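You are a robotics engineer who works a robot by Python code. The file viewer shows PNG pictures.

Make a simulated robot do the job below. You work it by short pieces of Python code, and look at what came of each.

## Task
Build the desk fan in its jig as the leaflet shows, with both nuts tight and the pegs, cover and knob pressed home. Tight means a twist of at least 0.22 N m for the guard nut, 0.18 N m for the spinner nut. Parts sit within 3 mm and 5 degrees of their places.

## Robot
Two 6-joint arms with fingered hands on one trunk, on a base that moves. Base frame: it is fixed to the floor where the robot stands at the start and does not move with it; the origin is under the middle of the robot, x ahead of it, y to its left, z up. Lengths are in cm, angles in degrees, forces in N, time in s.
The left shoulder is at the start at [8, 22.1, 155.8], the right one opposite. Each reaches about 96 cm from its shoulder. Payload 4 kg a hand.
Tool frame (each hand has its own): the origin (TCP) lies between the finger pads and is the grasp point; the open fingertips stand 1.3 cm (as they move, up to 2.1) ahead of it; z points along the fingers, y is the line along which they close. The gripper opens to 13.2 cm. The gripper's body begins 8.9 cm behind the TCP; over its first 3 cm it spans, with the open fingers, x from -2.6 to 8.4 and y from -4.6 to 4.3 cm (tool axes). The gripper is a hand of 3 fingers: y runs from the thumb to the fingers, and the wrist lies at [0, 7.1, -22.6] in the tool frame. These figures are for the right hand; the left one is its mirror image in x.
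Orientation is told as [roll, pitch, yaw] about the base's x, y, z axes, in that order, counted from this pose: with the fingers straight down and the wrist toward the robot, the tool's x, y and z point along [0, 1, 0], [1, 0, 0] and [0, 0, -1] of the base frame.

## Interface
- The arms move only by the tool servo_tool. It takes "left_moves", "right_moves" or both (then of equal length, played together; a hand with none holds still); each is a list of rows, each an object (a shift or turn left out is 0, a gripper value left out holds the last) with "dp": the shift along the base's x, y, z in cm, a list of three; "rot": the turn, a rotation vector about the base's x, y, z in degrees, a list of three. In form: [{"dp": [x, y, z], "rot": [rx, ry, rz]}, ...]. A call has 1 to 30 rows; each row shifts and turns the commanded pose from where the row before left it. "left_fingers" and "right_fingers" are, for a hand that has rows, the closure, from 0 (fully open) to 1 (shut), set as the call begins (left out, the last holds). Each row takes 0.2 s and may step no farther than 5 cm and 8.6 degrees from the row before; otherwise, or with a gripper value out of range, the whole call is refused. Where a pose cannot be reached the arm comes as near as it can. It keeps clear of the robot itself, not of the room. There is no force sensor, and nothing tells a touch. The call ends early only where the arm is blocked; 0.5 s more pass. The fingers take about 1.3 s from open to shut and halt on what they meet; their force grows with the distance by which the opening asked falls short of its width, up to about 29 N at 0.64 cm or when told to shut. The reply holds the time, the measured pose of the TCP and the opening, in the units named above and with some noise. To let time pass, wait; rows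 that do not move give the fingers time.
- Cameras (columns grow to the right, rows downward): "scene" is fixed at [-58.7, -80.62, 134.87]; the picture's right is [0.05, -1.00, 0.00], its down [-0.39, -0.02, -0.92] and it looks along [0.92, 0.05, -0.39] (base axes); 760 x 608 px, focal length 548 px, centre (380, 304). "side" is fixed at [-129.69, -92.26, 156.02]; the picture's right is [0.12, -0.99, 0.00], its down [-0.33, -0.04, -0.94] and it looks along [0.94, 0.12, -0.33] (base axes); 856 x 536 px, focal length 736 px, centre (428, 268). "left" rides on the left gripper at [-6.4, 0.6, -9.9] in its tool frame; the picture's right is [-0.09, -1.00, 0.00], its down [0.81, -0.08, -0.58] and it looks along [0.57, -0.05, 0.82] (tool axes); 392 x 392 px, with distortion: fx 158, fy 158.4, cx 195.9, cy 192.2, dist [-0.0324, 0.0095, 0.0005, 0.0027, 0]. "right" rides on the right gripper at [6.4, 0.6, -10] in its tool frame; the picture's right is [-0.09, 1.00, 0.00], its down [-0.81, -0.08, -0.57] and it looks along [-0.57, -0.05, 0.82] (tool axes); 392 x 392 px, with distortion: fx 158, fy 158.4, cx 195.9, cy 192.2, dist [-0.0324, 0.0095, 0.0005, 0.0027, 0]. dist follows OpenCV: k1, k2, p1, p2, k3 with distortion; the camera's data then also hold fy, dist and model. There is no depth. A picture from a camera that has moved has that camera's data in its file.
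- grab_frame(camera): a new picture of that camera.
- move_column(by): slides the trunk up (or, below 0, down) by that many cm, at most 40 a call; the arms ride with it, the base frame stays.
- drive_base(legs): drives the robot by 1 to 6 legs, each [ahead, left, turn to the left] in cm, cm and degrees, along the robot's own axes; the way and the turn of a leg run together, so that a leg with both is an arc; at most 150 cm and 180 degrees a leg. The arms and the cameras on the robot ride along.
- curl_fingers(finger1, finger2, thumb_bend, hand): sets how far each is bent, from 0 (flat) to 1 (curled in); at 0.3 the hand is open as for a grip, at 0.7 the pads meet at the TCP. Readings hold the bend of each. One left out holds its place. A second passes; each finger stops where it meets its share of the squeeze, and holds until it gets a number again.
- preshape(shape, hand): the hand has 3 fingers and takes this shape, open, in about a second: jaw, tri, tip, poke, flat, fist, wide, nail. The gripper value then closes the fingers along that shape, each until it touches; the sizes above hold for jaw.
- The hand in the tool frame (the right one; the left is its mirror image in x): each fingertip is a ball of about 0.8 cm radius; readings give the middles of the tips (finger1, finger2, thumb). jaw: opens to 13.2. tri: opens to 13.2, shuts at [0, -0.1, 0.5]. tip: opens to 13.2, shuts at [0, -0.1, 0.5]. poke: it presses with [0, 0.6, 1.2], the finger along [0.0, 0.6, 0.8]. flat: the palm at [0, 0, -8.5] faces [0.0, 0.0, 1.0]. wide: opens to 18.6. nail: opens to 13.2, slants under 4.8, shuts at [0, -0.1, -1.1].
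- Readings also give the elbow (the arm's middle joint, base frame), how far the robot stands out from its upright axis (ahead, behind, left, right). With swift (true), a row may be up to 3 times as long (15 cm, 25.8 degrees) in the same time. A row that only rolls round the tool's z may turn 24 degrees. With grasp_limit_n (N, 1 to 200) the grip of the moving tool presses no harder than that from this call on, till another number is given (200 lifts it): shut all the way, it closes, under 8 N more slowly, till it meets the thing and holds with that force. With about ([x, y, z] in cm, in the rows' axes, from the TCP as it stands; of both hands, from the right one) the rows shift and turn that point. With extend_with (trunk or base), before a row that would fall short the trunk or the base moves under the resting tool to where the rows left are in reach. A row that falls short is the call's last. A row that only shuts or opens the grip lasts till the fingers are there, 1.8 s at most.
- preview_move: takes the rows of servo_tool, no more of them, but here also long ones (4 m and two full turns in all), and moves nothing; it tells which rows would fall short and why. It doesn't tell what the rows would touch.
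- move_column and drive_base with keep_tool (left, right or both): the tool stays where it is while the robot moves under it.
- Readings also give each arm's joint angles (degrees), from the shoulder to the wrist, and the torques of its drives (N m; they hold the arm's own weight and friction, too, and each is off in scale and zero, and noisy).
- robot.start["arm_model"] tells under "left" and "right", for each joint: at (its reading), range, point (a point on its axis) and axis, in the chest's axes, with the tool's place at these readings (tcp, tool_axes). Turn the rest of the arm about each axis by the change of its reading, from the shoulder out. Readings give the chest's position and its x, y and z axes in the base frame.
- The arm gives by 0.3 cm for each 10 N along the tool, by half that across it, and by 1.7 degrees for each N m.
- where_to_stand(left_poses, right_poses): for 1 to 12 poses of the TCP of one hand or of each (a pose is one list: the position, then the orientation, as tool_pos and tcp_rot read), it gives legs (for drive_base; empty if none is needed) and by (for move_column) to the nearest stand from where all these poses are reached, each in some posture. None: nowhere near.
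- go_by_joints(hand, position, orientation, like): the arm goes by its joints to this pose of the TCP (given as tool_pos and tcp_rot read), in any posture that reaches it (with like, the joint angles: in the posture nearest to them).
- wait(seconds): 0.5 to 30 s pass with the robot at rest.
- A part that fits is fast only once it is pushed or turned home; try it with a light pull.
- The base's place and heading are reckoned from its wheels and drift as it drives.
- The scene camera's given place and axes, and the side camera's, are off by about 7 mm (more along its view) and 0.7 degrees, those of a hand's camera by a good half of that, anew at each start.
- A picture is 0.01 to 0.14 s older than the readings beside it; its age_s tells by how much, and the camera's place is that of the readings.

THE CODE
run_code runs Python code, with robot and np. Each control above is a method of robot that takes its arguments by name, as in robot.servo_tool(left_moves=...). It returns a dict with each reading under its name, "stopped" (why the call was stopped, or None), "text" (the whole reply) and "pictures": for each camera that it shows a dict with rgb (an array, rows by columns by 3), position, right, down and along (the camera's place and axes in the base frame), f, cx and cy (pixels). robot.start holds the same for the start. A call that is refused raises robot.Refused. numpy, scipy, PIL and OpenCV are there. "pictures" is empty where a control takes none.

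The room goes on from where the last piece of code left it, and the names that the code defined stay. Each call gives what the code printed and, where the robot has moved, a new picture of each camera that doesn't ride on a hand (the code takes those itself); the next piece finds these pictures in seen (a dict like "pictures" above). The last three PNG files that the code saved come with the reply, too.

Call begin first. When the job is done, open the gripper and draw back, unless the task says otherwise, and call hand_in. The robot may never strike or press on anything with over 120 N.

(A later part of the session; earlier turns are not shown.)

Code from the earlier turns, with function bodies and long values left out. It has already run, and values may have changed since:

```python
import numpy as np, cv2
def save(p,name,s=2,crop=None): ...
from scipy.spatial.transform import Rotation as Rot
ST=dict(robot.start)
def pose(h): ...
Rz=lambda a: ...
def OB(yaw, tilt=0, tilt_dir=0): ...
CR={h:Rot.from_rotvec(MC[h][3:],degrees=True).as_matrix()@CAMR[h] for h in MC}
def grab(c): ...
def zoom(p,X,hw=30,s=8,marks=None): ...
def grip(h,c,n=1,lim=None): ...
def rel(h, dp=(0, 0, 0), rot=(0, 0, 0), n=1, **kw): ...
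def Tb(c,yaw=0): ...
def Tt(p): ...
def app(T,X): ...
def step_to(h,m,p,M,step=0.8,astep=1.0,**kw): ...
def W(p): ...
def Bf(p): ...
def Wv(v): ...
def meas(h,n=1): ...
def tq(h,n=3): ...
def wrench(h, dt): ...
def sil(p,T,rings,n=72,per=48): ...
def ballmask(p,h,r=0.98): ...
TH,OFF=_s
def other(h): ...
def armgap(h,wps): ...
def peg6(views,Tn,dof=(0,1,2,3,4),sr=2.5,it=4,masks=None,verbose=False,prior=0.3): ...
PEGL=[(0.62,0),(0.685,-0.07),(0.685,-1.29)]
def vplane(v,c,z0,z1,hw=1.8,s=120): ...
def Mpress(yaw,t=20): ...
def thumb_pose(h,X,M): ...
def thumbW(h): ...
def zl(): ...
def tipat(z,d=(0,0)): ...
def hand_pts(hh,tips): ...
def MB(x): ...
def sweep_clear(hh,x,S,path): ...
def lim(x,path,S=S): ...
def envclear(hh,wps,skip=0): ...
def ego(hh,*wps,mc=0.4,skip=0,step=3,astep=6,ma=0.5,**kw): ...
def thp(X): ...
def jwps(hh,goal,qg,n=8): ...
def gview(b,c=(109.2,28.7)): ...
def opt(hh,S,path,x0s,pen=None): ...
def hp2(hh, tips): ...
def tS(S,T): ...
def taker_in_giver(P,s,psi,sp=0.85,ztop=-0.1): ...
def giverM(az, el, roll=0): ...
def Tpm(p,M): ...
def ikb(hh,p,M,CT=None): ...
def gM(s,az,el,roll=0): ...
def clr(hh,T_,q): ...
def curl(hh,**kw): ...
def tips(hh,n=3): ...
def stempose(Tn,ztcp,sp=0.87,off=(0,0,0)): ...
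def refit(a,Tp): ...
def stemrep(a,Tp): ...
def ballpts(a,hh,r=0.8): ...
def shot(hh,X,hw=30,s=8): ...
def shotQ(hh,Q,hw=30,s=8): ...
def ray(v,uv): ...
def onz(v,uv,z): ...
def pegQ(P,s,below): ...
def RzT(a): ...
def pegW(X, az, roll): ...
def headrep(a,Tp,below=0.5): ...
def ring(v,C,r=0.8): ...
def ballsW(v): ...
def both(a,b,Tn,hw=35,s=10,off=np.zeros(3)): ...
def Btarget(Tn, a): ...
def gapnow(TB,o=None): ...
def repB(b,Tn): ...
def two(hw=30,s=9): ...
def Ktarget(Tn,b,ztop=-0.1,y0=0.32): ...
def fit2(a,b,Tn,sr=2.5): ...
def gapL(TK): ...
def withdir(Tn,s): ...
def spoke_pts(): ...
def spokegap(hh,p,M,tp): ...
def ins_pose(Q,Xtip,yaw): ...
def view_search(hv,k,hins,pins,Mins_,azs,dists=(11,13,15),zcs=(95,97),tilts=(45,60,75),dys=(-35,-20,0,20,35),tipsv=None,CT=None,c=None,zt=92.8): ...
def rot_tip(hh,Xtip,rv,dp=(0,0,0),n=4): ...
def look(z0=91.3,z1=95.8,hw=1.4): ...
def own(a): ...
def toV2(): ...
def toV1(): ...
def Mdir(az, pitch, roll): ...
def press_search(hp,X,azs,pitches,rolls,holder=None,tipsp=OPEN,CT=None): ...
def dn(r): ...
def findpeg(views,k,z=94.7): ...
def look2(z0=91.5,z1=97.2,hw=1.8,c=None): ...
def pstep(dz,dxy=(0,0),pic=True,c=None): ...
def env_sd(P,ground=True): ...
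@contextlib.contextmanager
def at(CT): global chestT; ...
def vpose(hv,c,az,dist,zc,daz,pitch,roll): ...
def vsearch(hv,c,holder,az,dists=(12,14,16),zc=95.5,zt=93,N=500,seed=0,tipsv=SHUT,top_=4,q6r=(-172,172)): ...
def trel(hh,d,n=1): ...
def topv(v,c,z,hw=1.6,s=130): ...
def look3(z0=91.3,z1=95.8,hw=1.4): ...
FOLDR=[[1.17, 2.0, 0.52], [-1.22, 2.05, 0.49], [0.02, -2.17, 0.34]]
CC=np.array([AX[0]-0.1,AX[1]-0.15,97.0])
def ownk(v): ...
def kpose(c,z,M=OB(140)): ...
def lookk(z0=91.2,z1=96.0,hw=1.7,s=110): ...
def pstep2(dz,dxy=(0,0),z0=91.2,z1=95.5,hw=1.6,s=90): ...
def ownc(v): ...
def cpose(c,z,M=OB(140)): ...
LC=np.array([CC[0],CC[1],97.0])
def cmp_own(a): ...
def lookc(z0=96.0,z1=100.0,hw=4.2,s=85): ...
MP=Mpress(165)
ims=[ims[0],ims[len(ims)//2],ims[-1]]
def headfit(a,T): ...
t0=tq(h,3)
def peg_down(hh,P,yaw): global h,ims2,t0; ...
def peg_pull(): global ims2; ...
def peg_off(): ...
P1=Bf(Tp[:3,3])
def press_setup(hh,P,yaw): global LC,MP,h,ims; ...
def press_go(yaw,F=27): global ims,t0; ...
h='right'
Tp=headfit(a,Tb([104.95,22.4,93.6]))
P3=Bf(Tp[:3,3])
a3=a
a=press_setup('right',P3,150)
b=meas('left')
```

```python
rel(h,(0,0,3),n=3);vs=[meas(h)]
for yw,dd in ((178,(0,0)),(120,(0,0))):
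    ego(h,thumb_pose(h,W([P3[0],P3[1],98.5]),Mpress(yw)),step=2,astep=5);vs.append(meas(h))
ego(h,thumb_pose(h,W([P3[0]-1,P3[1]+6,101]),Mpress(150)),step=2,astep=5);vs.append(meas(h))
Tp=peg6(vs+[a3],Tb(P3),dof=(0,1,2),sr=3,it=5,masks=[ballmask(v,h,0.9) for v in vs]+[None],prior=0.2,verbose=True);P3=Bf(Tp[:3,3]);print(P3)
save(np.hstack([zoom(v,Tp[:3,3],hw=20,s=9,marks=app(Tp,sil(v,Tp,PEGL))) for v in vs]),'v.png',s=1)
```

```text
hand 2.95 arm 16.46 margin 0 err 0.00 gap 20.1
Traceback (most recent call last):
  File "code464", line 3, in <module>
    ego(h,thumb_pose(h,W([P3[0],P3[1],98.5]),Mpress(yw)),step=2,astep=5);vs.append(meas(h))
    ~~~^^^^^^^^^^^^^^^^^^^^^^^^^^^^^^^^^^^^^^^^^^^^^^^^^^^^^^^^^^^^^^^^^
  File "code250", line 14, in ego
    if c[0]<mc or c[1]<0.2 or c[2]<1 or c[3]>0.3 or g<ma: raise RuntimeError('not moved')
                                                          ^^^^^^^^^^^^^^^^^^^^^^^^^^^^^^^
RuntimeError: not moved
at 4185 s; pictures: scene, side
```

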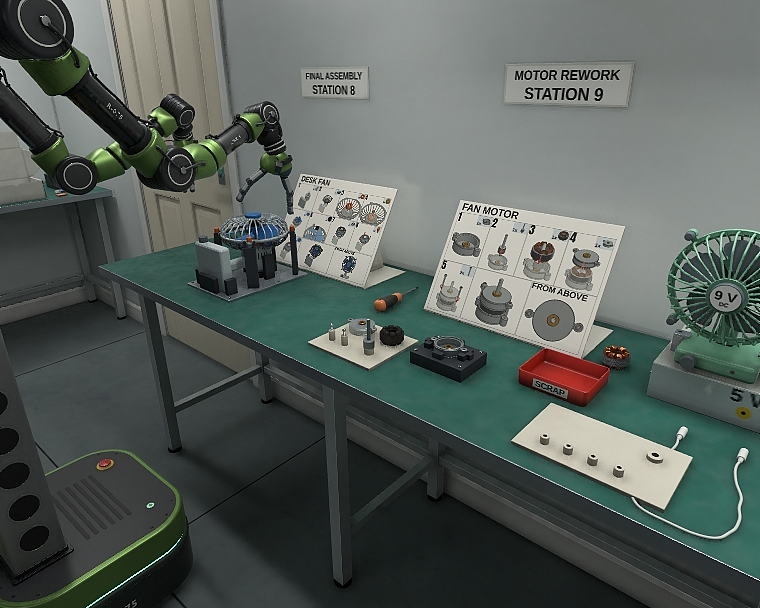

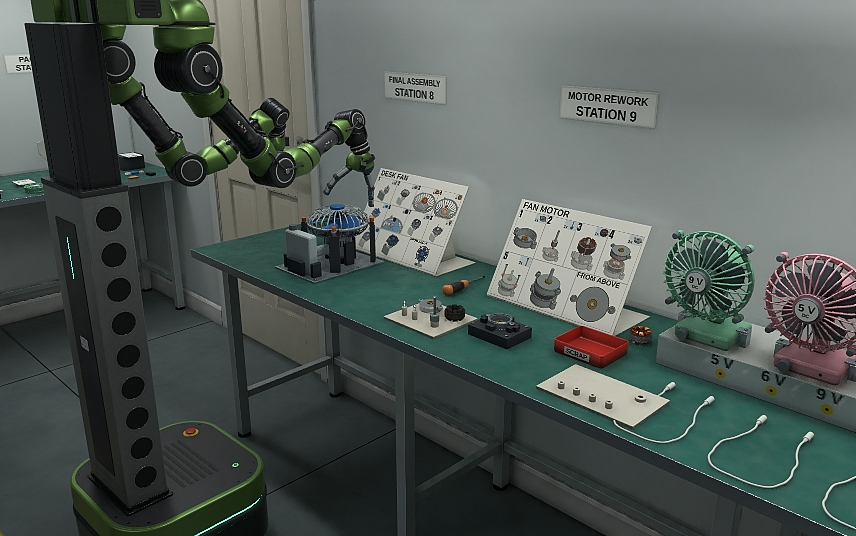

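```python
for yw in (168,120):
    ego(h,thumb_pose(h,W([P3[0],P3[1],98.5]),Mpress(yw)),step=2,astep=5);vs.append(meas(h))
ego(h,thumb_pose(h,W([P3[0]+1,P3[1]+6,102]),Mpress(150)),step=2,astep=5);vs.append(meas(h))
Tp=peg6(vs+[a3],Tb(P3),dof=(0,1,2),sr=3,it=5,masks=[ballmask(v,h,0.9) for v in vs]+[None],prior=0.2,verbose=True);P3=Bf(Tp[:3,3]);print(P3)
save(np.hstack([zoom(v,Tp[:3,3],hw=20,s=9,marks=app(Tp,sil(v,Tp,PEGL))) for v in vs]),'v.png',s=1)
```

```text
hand 3.02 arm 16.78 margin 10 err 0.00 gap 20.1
hand 3.17 arm 16.71 margin 14 err 0.00 gap 17.3
hand 3.39 arm 18.33 margin 16 err 0.00 gap 14.0
peg head centre [105.01  22.52  93.19] stem az 0.0 el -90.0 n 157 med 0.42
[105.01   22.523  93.824]
at 4192 s; pictures: scene, side, v.png
```

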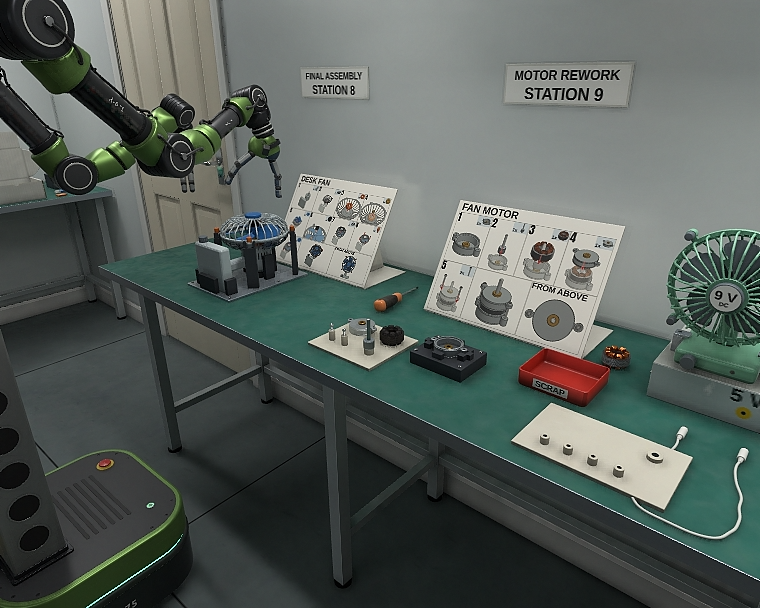

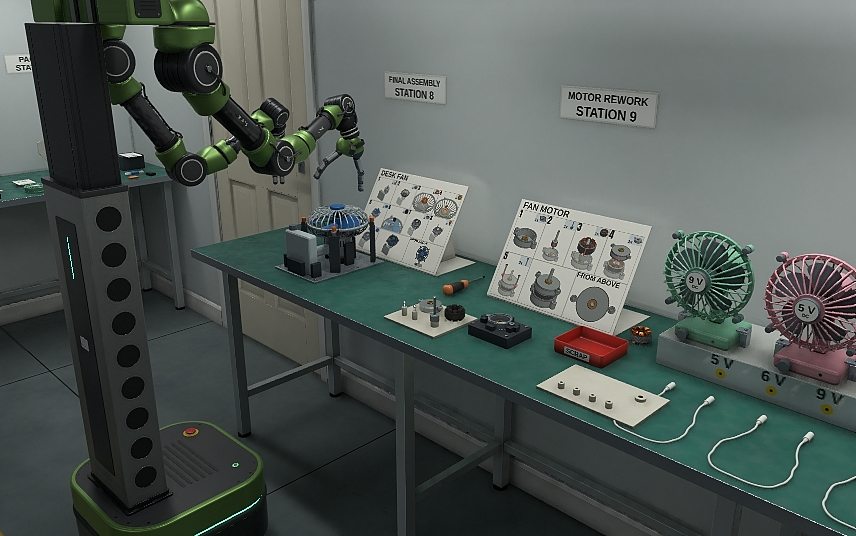

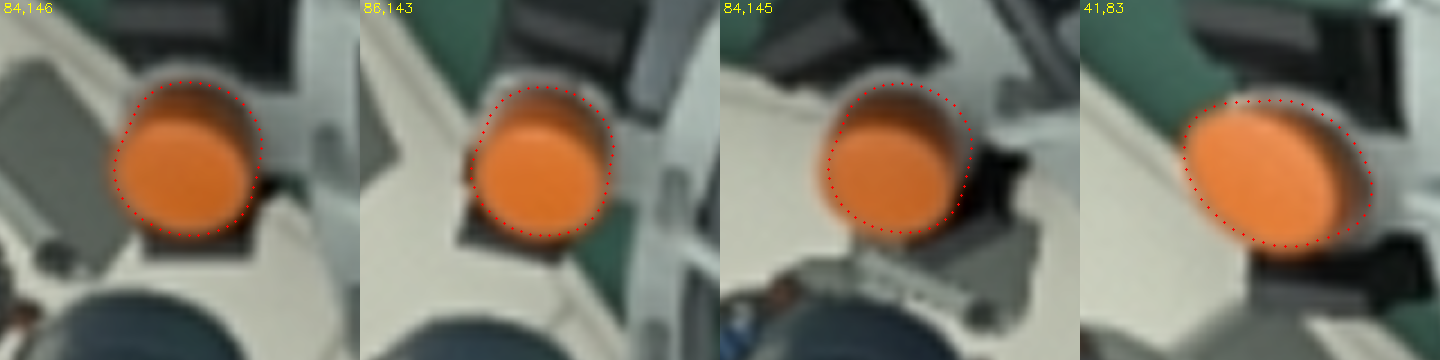

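```python
MP=Mpress(150);LC=np.array([105.05,22.5,93.6])
ego(h,thumb_pose(h,W([LC[0],LC[1],99]),MP),step=2,astep=5)
ego(h,thumb_pose(h,W([LC[0],LC[1],95.2]),MP),step=1,astep=5,skip=3)
a=meas(h);save(vplane(a,LC,91.5,96.5,hw=1.6,s=110),'v.png',s=1);print(Bf(thumbW(h)))
```

```text
hand 3.60 arm 17.22 margin 17 err 0.00 gap 15.8
hand 2.50 arm 13.44 margin 24 err 0.00 gap 19.7
[105.092  22.432  95.206]
at 4195 s; pictures: scene, side, v.png
```

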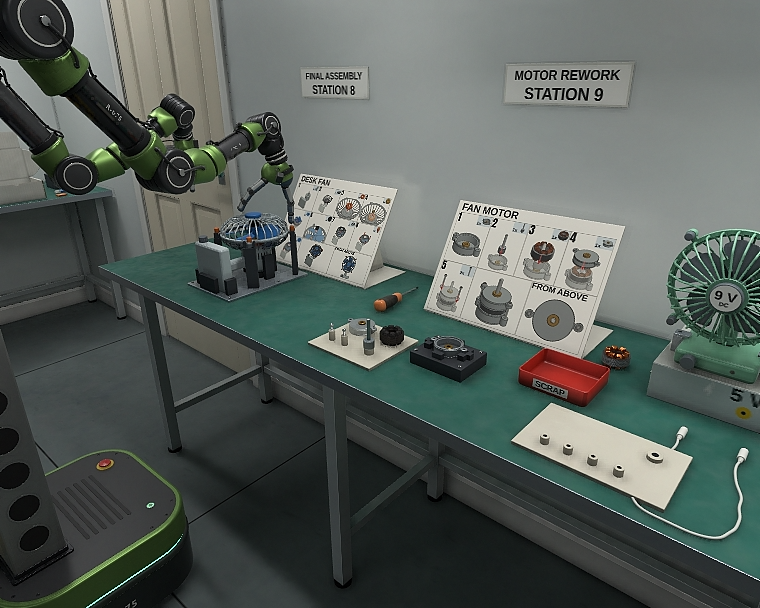

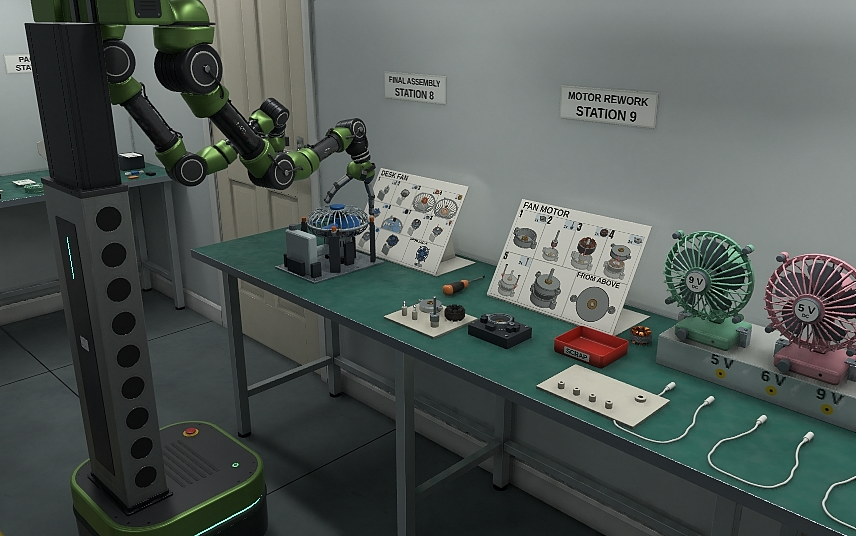

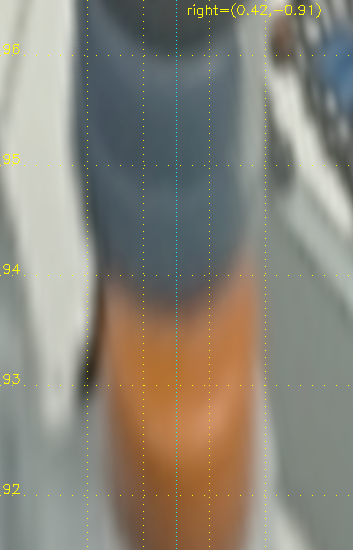

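```python
def press_go(yaw,F=25):
    global t0,ims
    ty=np.array([np.cos(np.radians(yaw)),np.sin(np.radians(yaw)),0]);t0=tq(h,3);tot=np.zeros(3);ims=[];w_=np.zeros(4)
    for i in range(12):
        d=np.array([0,0,-0.3])+(0.04*ty if w_[2]>1.5 else 0);rel(h,d,n=2);tot+=d;w_=wrench(h,tq(h,2)-t0);X=Bf(thumbW(h));p,M_=pose(h)
        fz=min((p+M_@np.array(t_))[2] for t_ in ST[h+'_fingertips'][:2]);print(w_,X.round(2),'finger z',round(fz,1))
        if w_[2]>F or np.linalg.norm(w_[:2])>7 or X[2]<LC[2] or fz<98.0: break
    a=grab(h);ims+=[vplane(a,LC,91.5,96.5,hw=1.6,s=90)]
    rel(h,-tot,n=5);rel(h,(0,0,3),n=3);a=meas(h);ims+=[zoom(a,W(LC),hw=25,s=9)]
    save(np.hstack(ims),'v.png',s=1)
rel(h,(0.03,-0.05,0),n=1);press_go(150)
```

```text
[-0.09 -0.01 -0.56  0.04] [105.11  22.47  94.94] finger z 99.9
[ 0.18 -0.03 -0.01  0.01] [105.06  22.61  94.6 ] finger z 99.6
[ 0.77 -0.36  0.8   0.08] [105.05  22.56  94.43] finger z 99.3
[ 0.65 -0.82  4.44  0.07] [105.14  22.52  94.29] finger z 99.1
[ 1.86 -0.87  5.93  0.07] [105.21  22.62  94.19] finger z 99.0
[ 2.79 -1.11  8.74  0.05] [105.34  22.47  94.03] finger z 98.7
[ 3.63 -1.53 13.21  0.11] [105.25  22.54  93.9 ] finger z 98.5
[ 4.01 -2.2  16.88  0.02] [105.46  22.61  93.95] finger z 98.4
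[ 4.67 -2.3  21.99  0.03] [105.48  22.58  93.94] finger z 98.1
[ 7.   -3.89 24.61  0.06] [105.53  22.6   93.93] finger z 98.0
at 4218 s; pictures: scene, side, v.png
```

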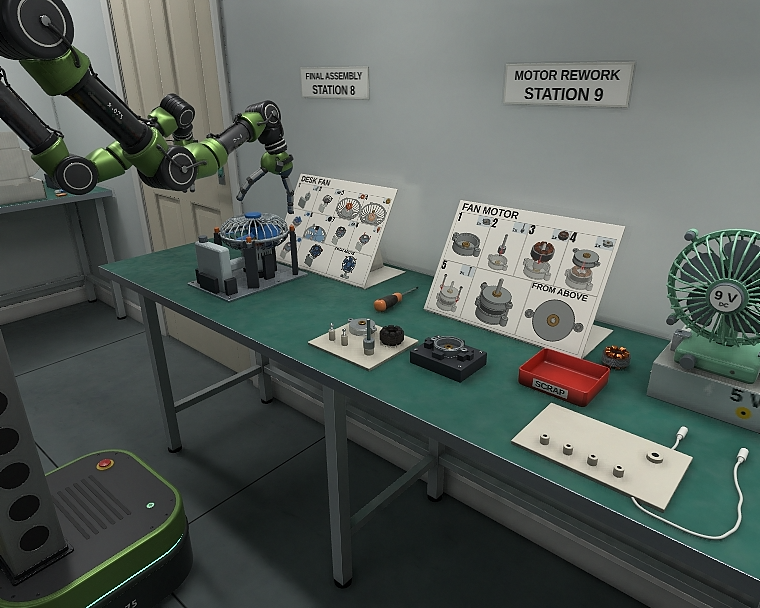

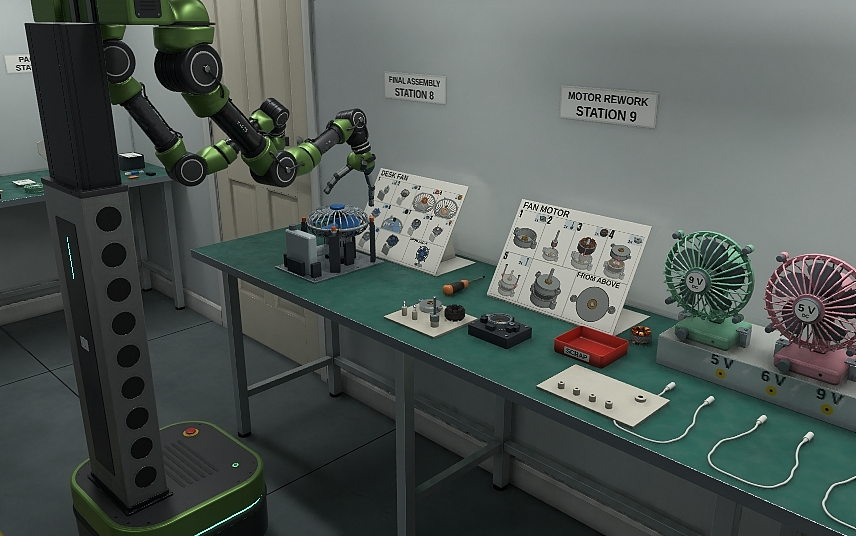

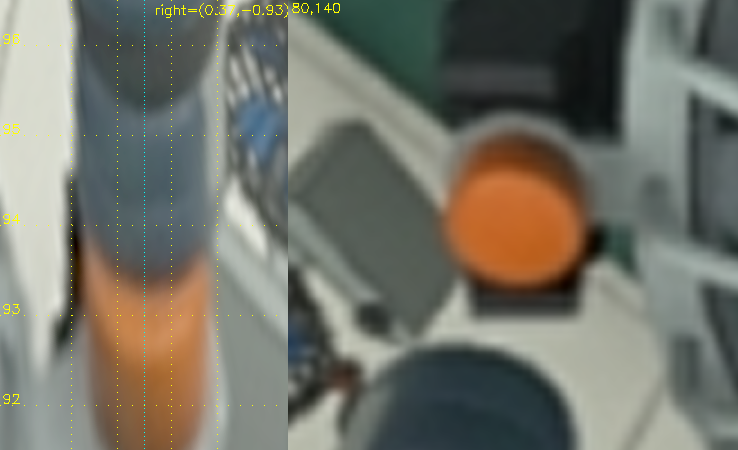

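```python
ego('left',(W([92,66,104]),OB(-130)),skip=3)
P0=np.array([105.38,38.05,93.6]);vs=[]
ego(h,thumb_pose(h,W([LC[0],LC[1],102]),Mpress(155)),thumb_pose(h,W([P0[0],P0[1],102]),Mpress(160)),step=2,astep=5)
for yw in (135,168):
    ego(h,thumb_pose(h,W([P0[0],P0[1],98.5]),Mpress(yw)),step=2,astep=5);vs.append(meas(h))
Tp=peg6(vs,Tb(P0),dof=(0,1),sr=3,it=5,masks=[ballmask(v,h,0.9) for v in vs],prior=0.2,verbose=True);P0=Bf(Tp[:3,3]);print(P0)
MP=Mpress(168);LC=np.array([P0[0],P0[1],93.55])
ego(h,thumb_pose(h,W([LC[0],LC[1],95.0]),MP),step=1,astep=5,skip=3)
a=meas(h);b=grab('left');save(np.hstack([vplane(v,LC,91.5,96.5,hw=1.6,s=110) for v in (a,b)]),'v.png',s=1);print(Bf(thumbW(h)))
```

```text
hand 16.71 arm 25.04 margin 18 err 0.00 gap 21.7
hand 4.42 arm 19.78 margin 16 err 0.00 gap 13.5
hand 3.30 arm 17.18 margin 21 err 0.00 gap 11.6
hand 3.30 arm 16.86 margin 23 err 0.00 gap 12.4
peg head centre [105.4   38.05  92.96] stem az 0.0 el -90.0 n 61 med 0.29
[105.397  38.047  93.6  ]
hand 3.10 arm 13.39 margin 25 err 0.00 gap 14.5
[105.441  38.21   95.196]
at 4229 s; pictures: scene, side, v.png
```

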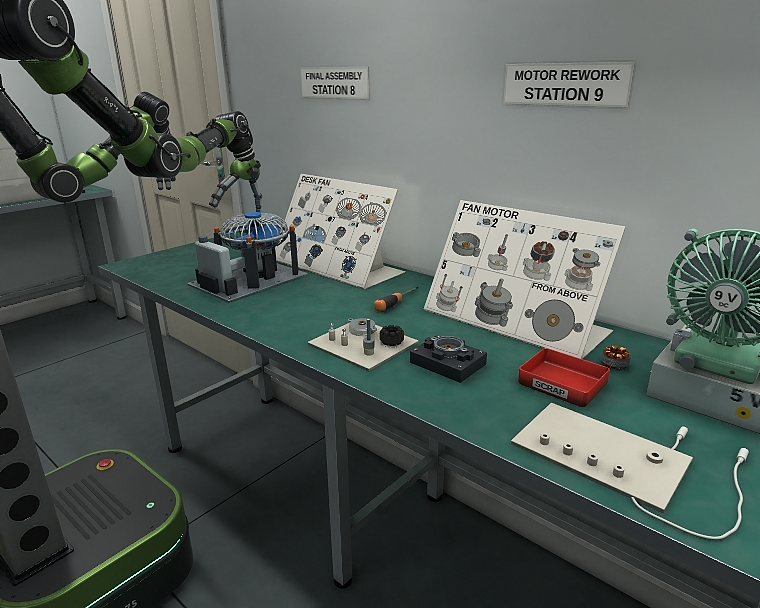

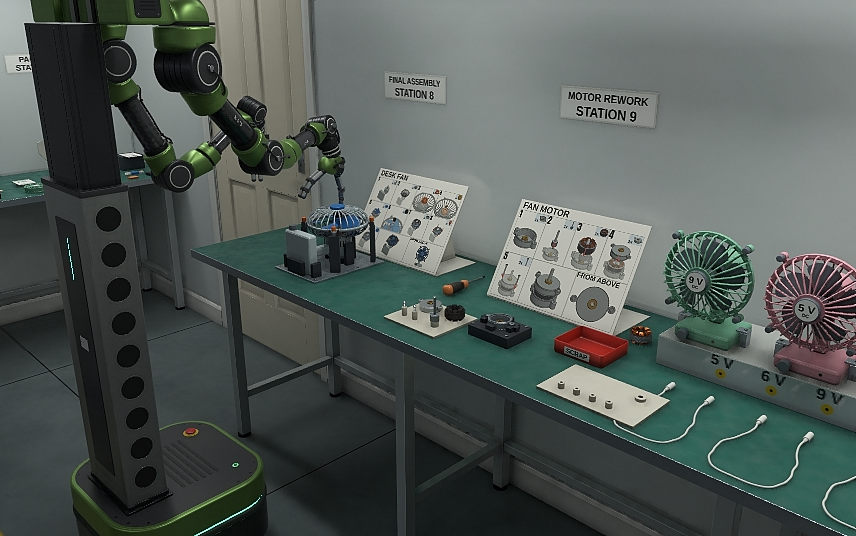

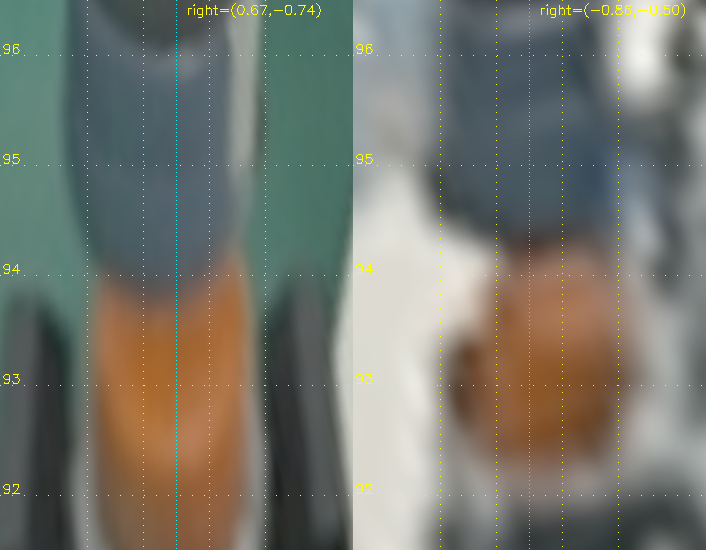

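```python
rel(h,(-0.15,-0.15,-0.2),n=2);press_go(168,F=24)
```

```text
[ 0.01 -0.03  1.67 -0.03] [105.31  37.87  94.66] finger z 99.4
[ 2.23  0.07  0.1  -0.08] [105.17  37.99  94.3 ] finger z 99.2
[ 1.58 -0.37  2.99 -0.04] [105.33  38.1   94.11] finger z 98.9
[ 1.58 -0.31  6.97  0.02] [105.33  38.11  94.1 ] finger z 98.7
[ 3.06 -0.56 10.65  0.02] [105.27  38.19  94.04] finger z 98.6
[ 3.46 -1.04 15.29 -0.02] [105.36  38.17  93.97] finger z 98.4
[ 3.24 -1.67 19.39 -0.1 ] [105.38  38.12  93.96] finger z 98.1
[ 2.94 -1.53 23.61 -0.12] [105.46  38.2   93.85] finger z 98.0
at 4250 s; pictures: scene, side, v.png
```

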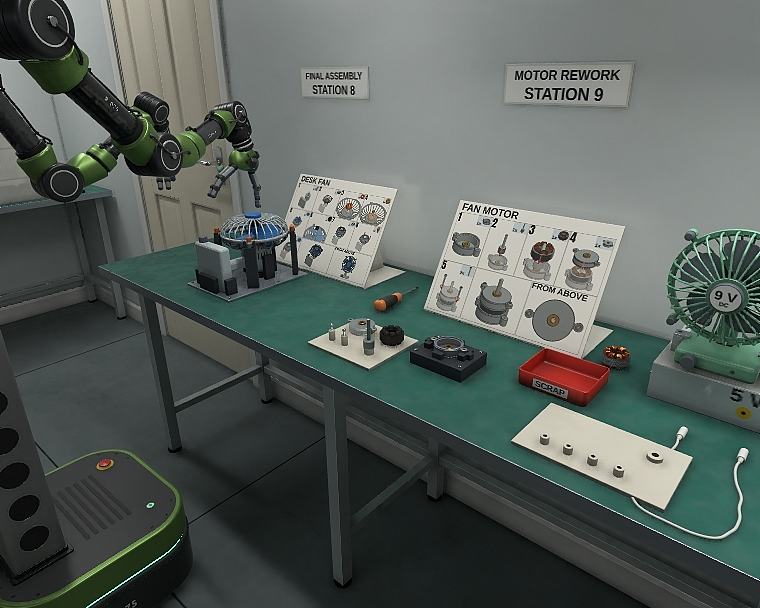

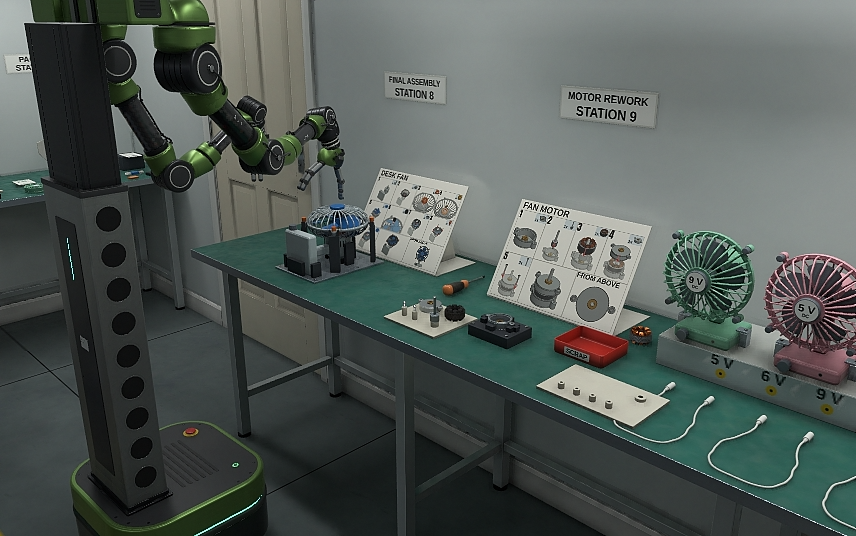

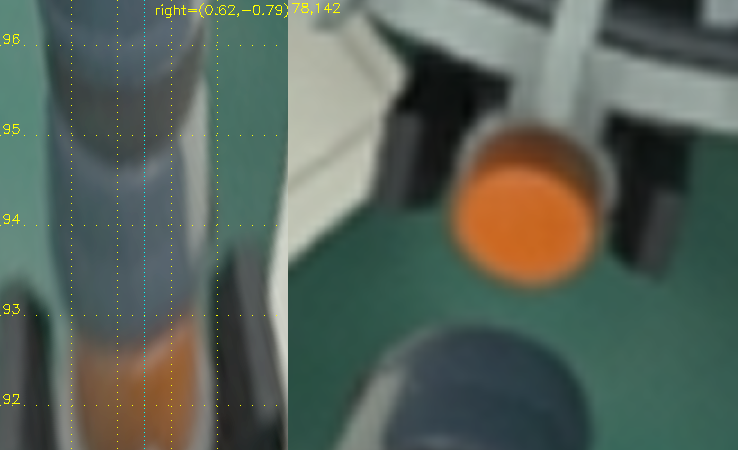

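```python
ego(h,(W([99,35,106]),OB(150)),step=2.5,skip=3)
M=OB(140)@Rot.from_rotvec([0,25,0],degrees=True).as_matrix()
for sg in (1,-1):
    M_=OB(140)@Rot.from_rotvec([0,sg*25,0],degrees=True).as_matrix();print(sg,(Rz(-TH)@(CR['right']@M_.T)[2]).round(2))
ego(h,(W([100,34,108]),OB(140)),step=2.5,skip=3)
vt=meas(h)
save(vt,'top.png',s=2.5)
```

```text
hand 6.25 arm 18.93 margin 22 err 0.00 gap 12.6
1 [ 0.16  0.1  -0.98]
-1 [ 0.6   0.63 -0.49]
hand 9.28 arm 20.98 margin 17 err 0.00 gap 13.3
at 4253 s; pictures: scene, side, top.png
```

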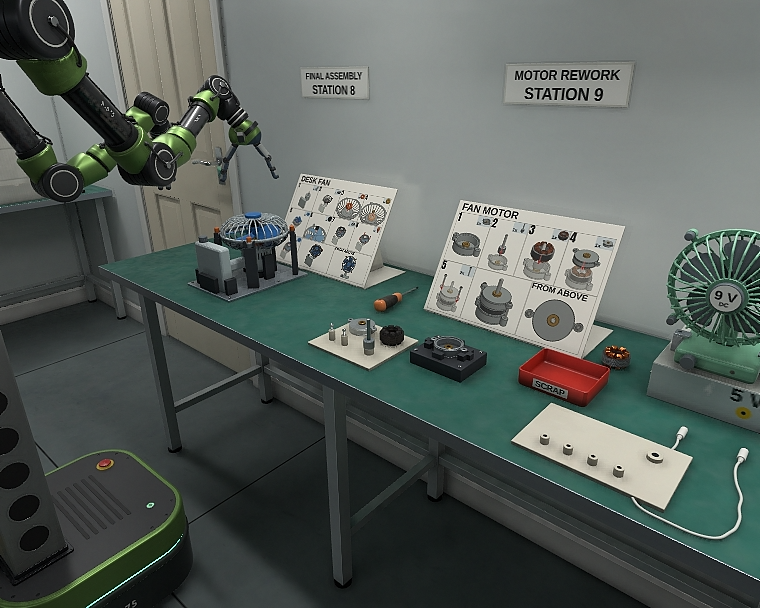

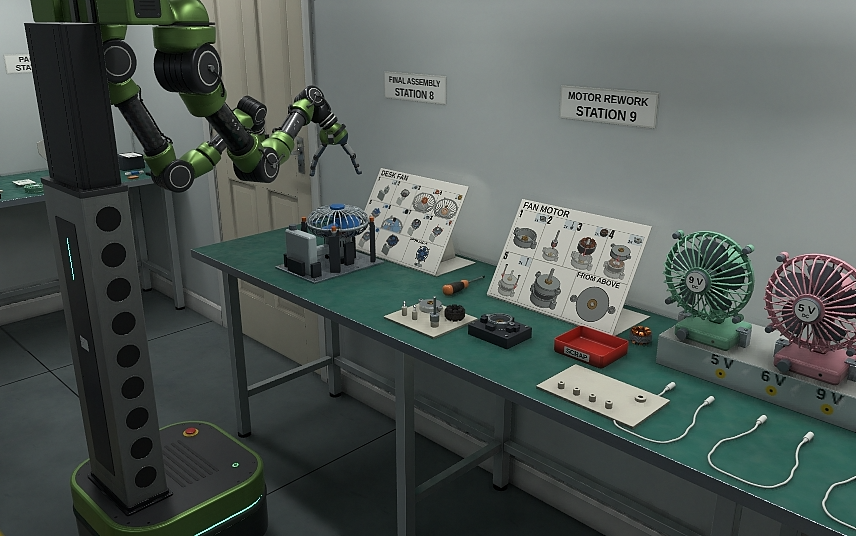

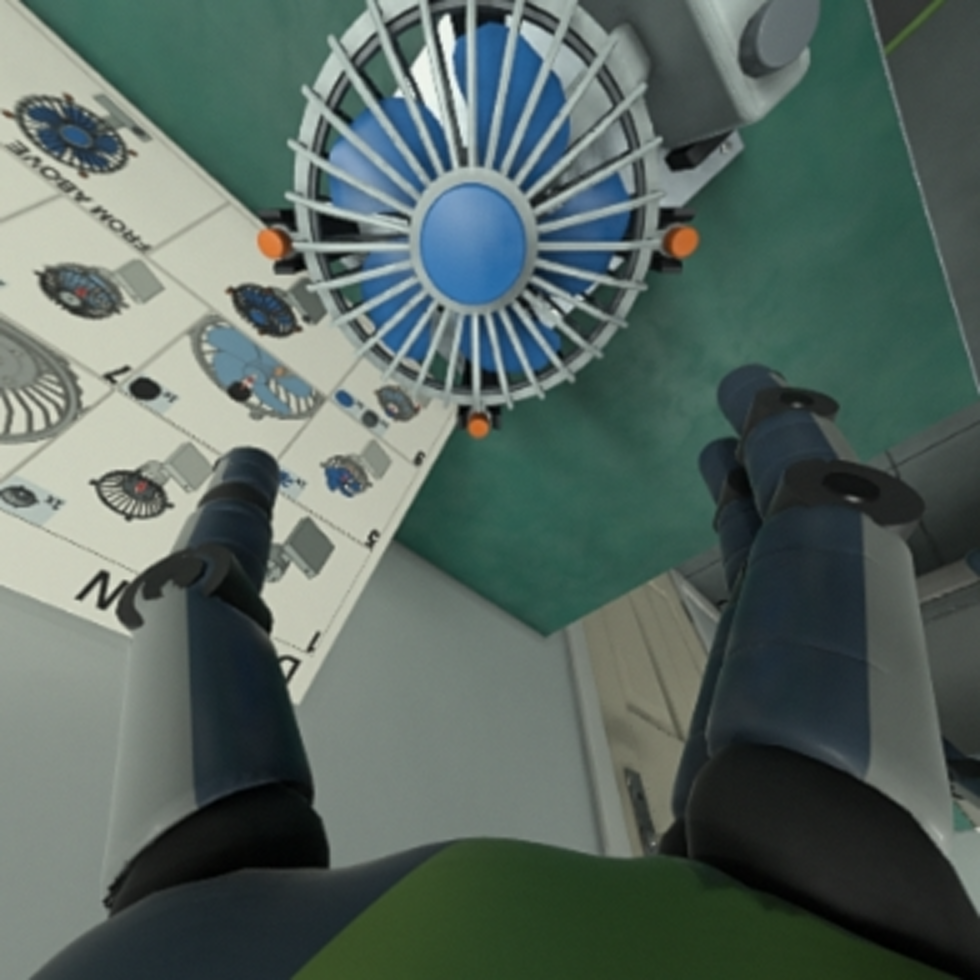

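```python
ego('right',(W([92,6,104]),OB(128)),skip=3)
grip('left',0.8,n=1);grip('right',0.8,n=1)
VL=vpose('left',CC,-90,24,94.3,8,10,-45);qg=ikb('left',*VL);print(qg)
wp=jwps('left',VL,qg[0],8);ego('left',*wp,step=2.5,astep=6)
bl=meas('left')
res=vsearch('right',CC,('left',*pose('left')),80,dists=(23,25),zc=94.3,zt=93,N=1200,tipsv=FOLDR,top_=8,q6r=(-150,20))
for r in res: print(r)
save(vplane(bl,CC,86,99,hw=15,s=48),'l.png',s=1)
```

```text
hand 8.00 arm 18.20 margin 16 err 0.00 gap 15.4
(array([   4.133,   26.328,    0.   ,   59.376,   50.001,  -57.625, -128.648]), np.float64(1.360491854985751e-13), np.float64(43.351756890599546))
hand 4.06 arm 16.02 margin 22 err 0.00 gap 34.3
(-8.3, (80, 23, 94.3, 2, 6, -136), 3.5, 24.0, 16.1, 29, [2.0, -99.0], [23.0, 25.0, 59.0, 59.0, -71.0, -143.0])
(-8.37, (80, 23, 94.3, 0, 6, -126), 3.4, 24.2, 16.1, 39, [7.0, -107.0], [23.0, 28.0, 55.0, 54.0, -73.0, -133.0])
(-8.43, (80, 23, 94.3, -2, 6, -108), 3.4, 24.6, 15.2, 38, [10.0, -118.0], [22.0, 34.0, 43.0, 48.0, -77.0, -121.0])
(-8.51, (80, 23, 94.3, 0, 7, -127), 3.3, 24.2, 16.1, 38, [10.0, -105.0], [22.0, 27.0, 56.0, 53.0, -72.0, -134.0])
(-8.54, (80, 23, 94.3, -2, 18, -93), 3.3, 25.3, 14.6, 35, [52.0, -125.0], [20.0, 37.0, 39.0, 33.0, -80.0, -106.0])
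(-8.7, (80, 23, 94.3, -8, 38, -128), 3.1, 25.0, 13.7, 46, [112.0, -66.0], [15.0, 22.0, 71.0, 17.0, -69.0, -116.0])
(-8.94, (80, 23, 94.3, 1, 22, -96), 2.9, 25.1, 14.7, 34, [64.0, -108.0], [19.0, 36.0, 42.0, 29.0, -81.0, -109.0])
(-9.0, (80, 25, 94.3, 7, 33, -101), 4.5, 26.9, 15.2, 34, [95.0, -72.0], [18.0, 34.0, 49.0, 19.0, -81.0, -115.0])
at 4265 s; pictures: scene, side, l.png
```

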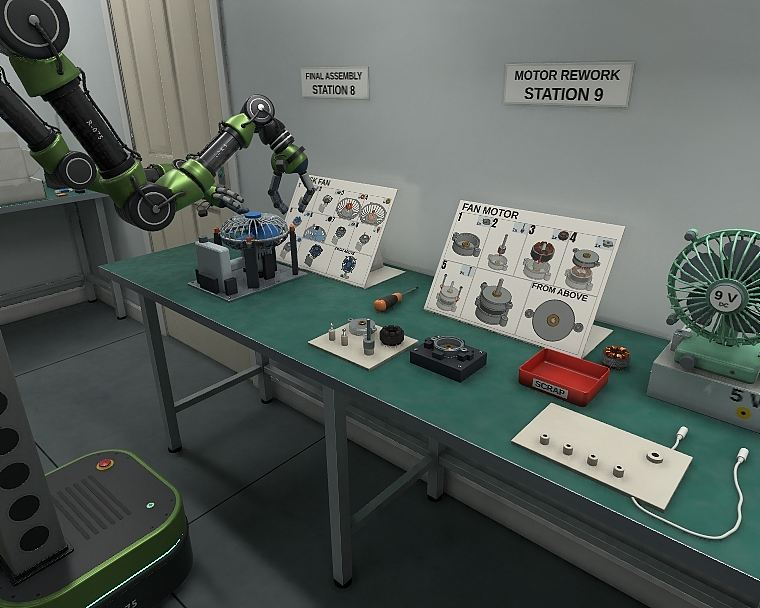

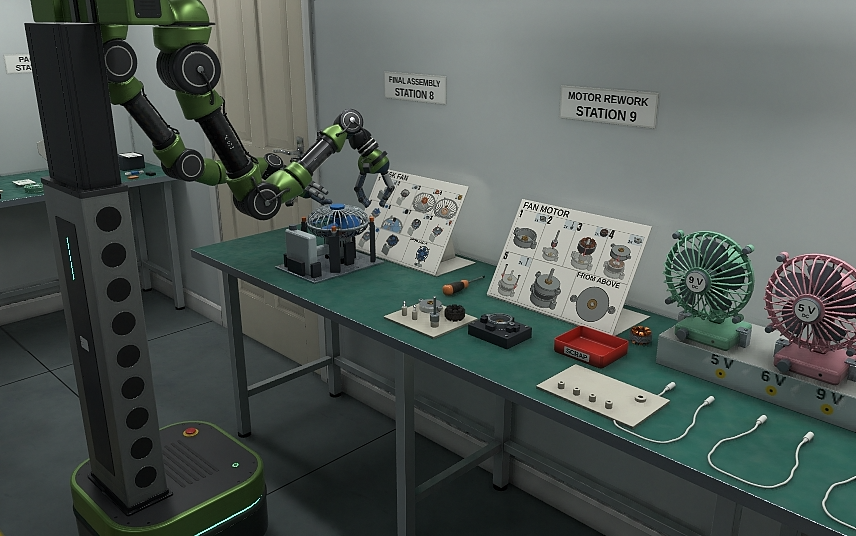

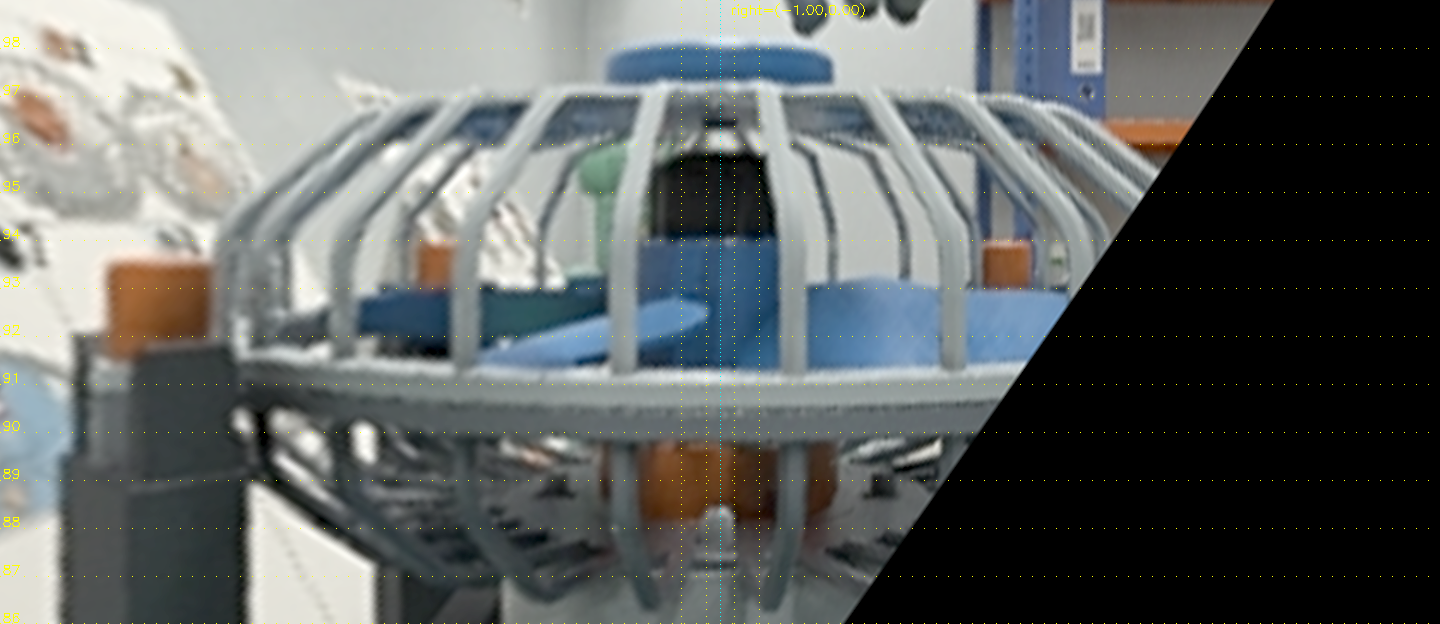

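```python
print(CC)
print(Bf(pose('left')[0]),Bf(pose('right')[0]))
```

```text
[97.27 30.23 97.  ]
[103.588  44.194  96.774] [ 91.941   6.102 103.964]
at 4265 s; pictures: none, as the robot has not moved
```

```python
p,M=pose('left')
r=ego('left',(p+Wv([0,6,2]),M))
goal=(W([90,62,104]),OB(-135))
qg,e,m=ikb('left',*goal)
print(qg,e,m, ST['left_joint angles'])
wps=jwps('left',goal,qg,8)
for w in wps: print(Bf(w[0]).round(1))
print(envclear('left',wps,0),armgap('left',wps))
```

```text
hand 5.59 arm 18.20 margin 41 err 0.00 gap 36.0
[  -5.053   15.399    0.     111.651  -29.613  -97.435 -142.251] 1.5520738387968878e-13 17.565368900088856 [10.6, 26.9, 0.0, 61.9, 50.7, -64.6, -131.0]
[101.3  49.9  97.7]
[99.6 50.3 96.7]
[98.1 51.5 96.2]
[96.8 53.2 96.4]
[95.4 55.4 97.4]
[94.  57.6 99. ]
[ 92.2  59.9 101.3]
[ 90.  62. 104.]
(8.75, 20.03, 18, 0.0) 33.942660556151225
at 4266 s; pictures: scene, side
```

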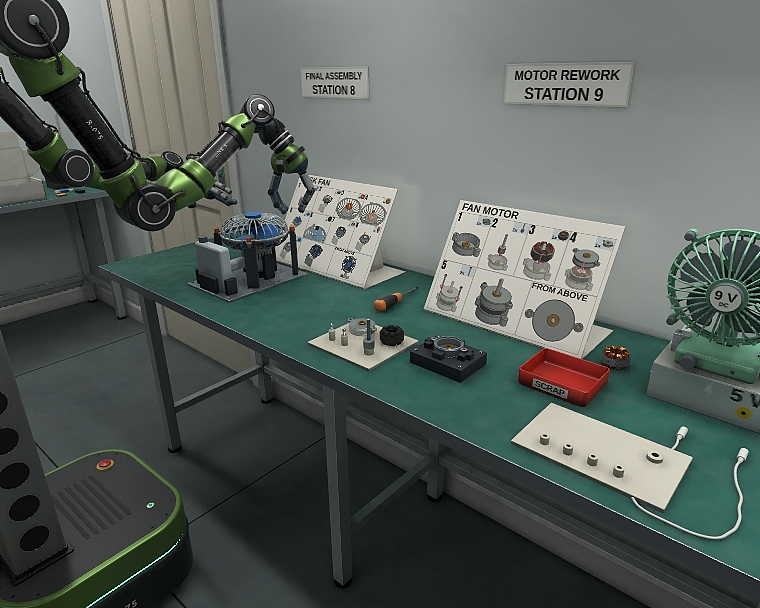

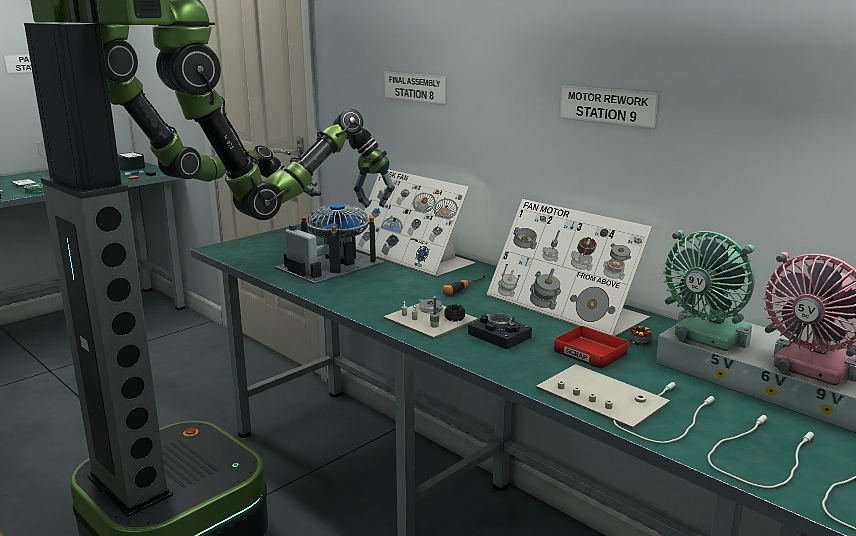

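```python
r=ego('left',*wps)
print(r.get('stopped') if isinstance(r,dict) else r)
VR=vpose('right',CC,80,23,94.3,0,6,-126)
qg,e,m=ikb('right',*VR);print(qg,e,m,ST['right_joint angles'])
wr=jwps('right',VR,qg,8)
for w in wr: print(Bf(w[0]).round(1))
print(envclear('right',wr,0),armgap('right',wr))
```

```text
hand 8.75 arm 20.03 margin 18 err 0.00 gap 33.9
None
[  22.61    27.786    0.      54.174   53.979  -72.465 -133.704] 2.6865495342346097e-11 38.29620640739935 [6.3, 18.2, 0.0, 107.9, -27.4, -95.1, -144.1]
[ 93.4   8.  101. ]
[94.6 10.1 98.2]
[95.5 12.1 96.1]
[96.3 14.1 94.8]
[97.  15.7 94.3]
[98.  16.8 94.4]
[99.1 17.2 95.1]
[100.4  16.6  96.2]
(2.24, 15.55, 23, 0.0) 34.437859131936804
at 4271 s; pictures: scene, side
```

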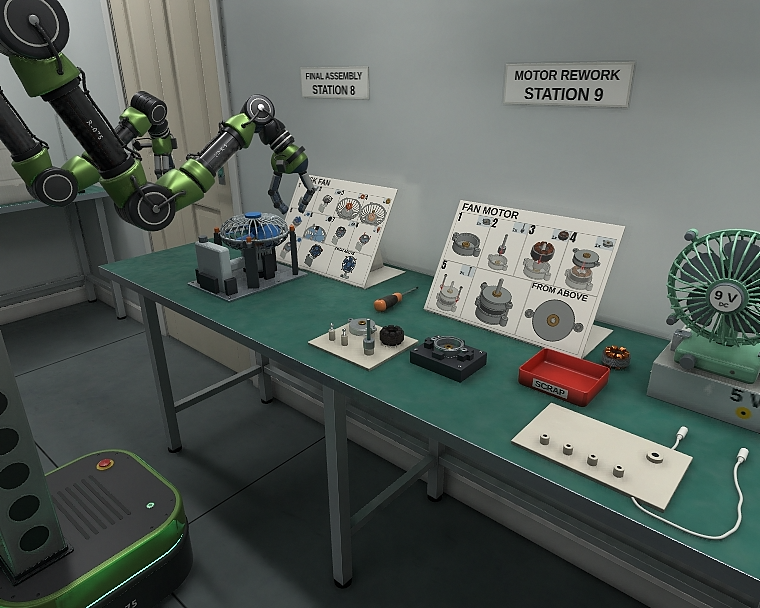

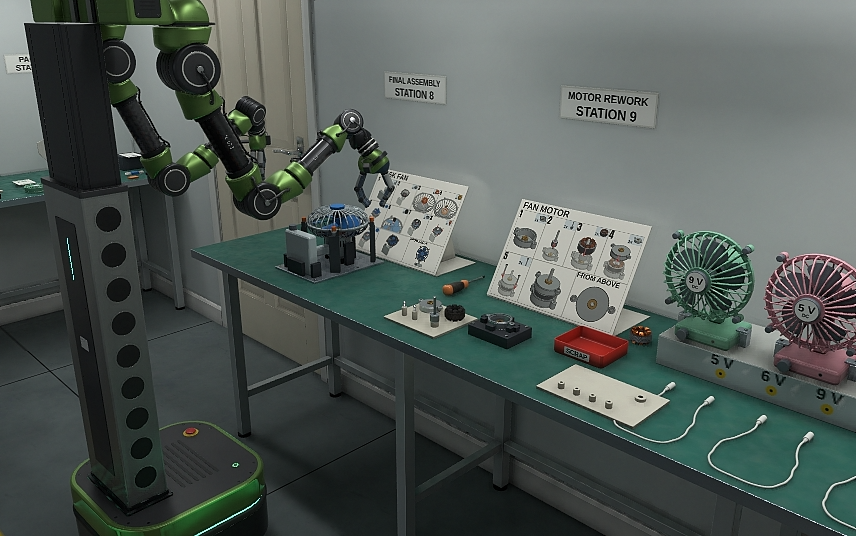

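```python
print(ST['right_fingertips'], [ (k,ST[k]) for k in ST if 'open' in k])
VR=vpose('right',CC,80,25,95.0,0,6,-126)
qg,e,m=ikb('right',*VR);print(qg,e,m)
wr=jwps('right',VR,qg,8)
c=envclear('right',wr,0);print(c)
if c[0]>3:
    r=ego('right',*wr)
    a=meas('right')
    save(a,'r_side.png',3)
```

```text
[[1.19, 2.02, 0.53], [-1.13, 2.11, 0.5], [0.01, -2.19, 0.41]] [('left_opening', 2.66), ('right_opening', 2.62)]
[  24.661   28.407    0.      54.362   53.867  -74.584 -134.271] 2.580279599231482e-11 37.72944638788351
(3.76, 17.1, 22, 0.0)
hand 3.76 arm 17.10 margin 22 err 0.00 gap 34.5
at 4275 s; pictures: scene, side, r_side.png
```

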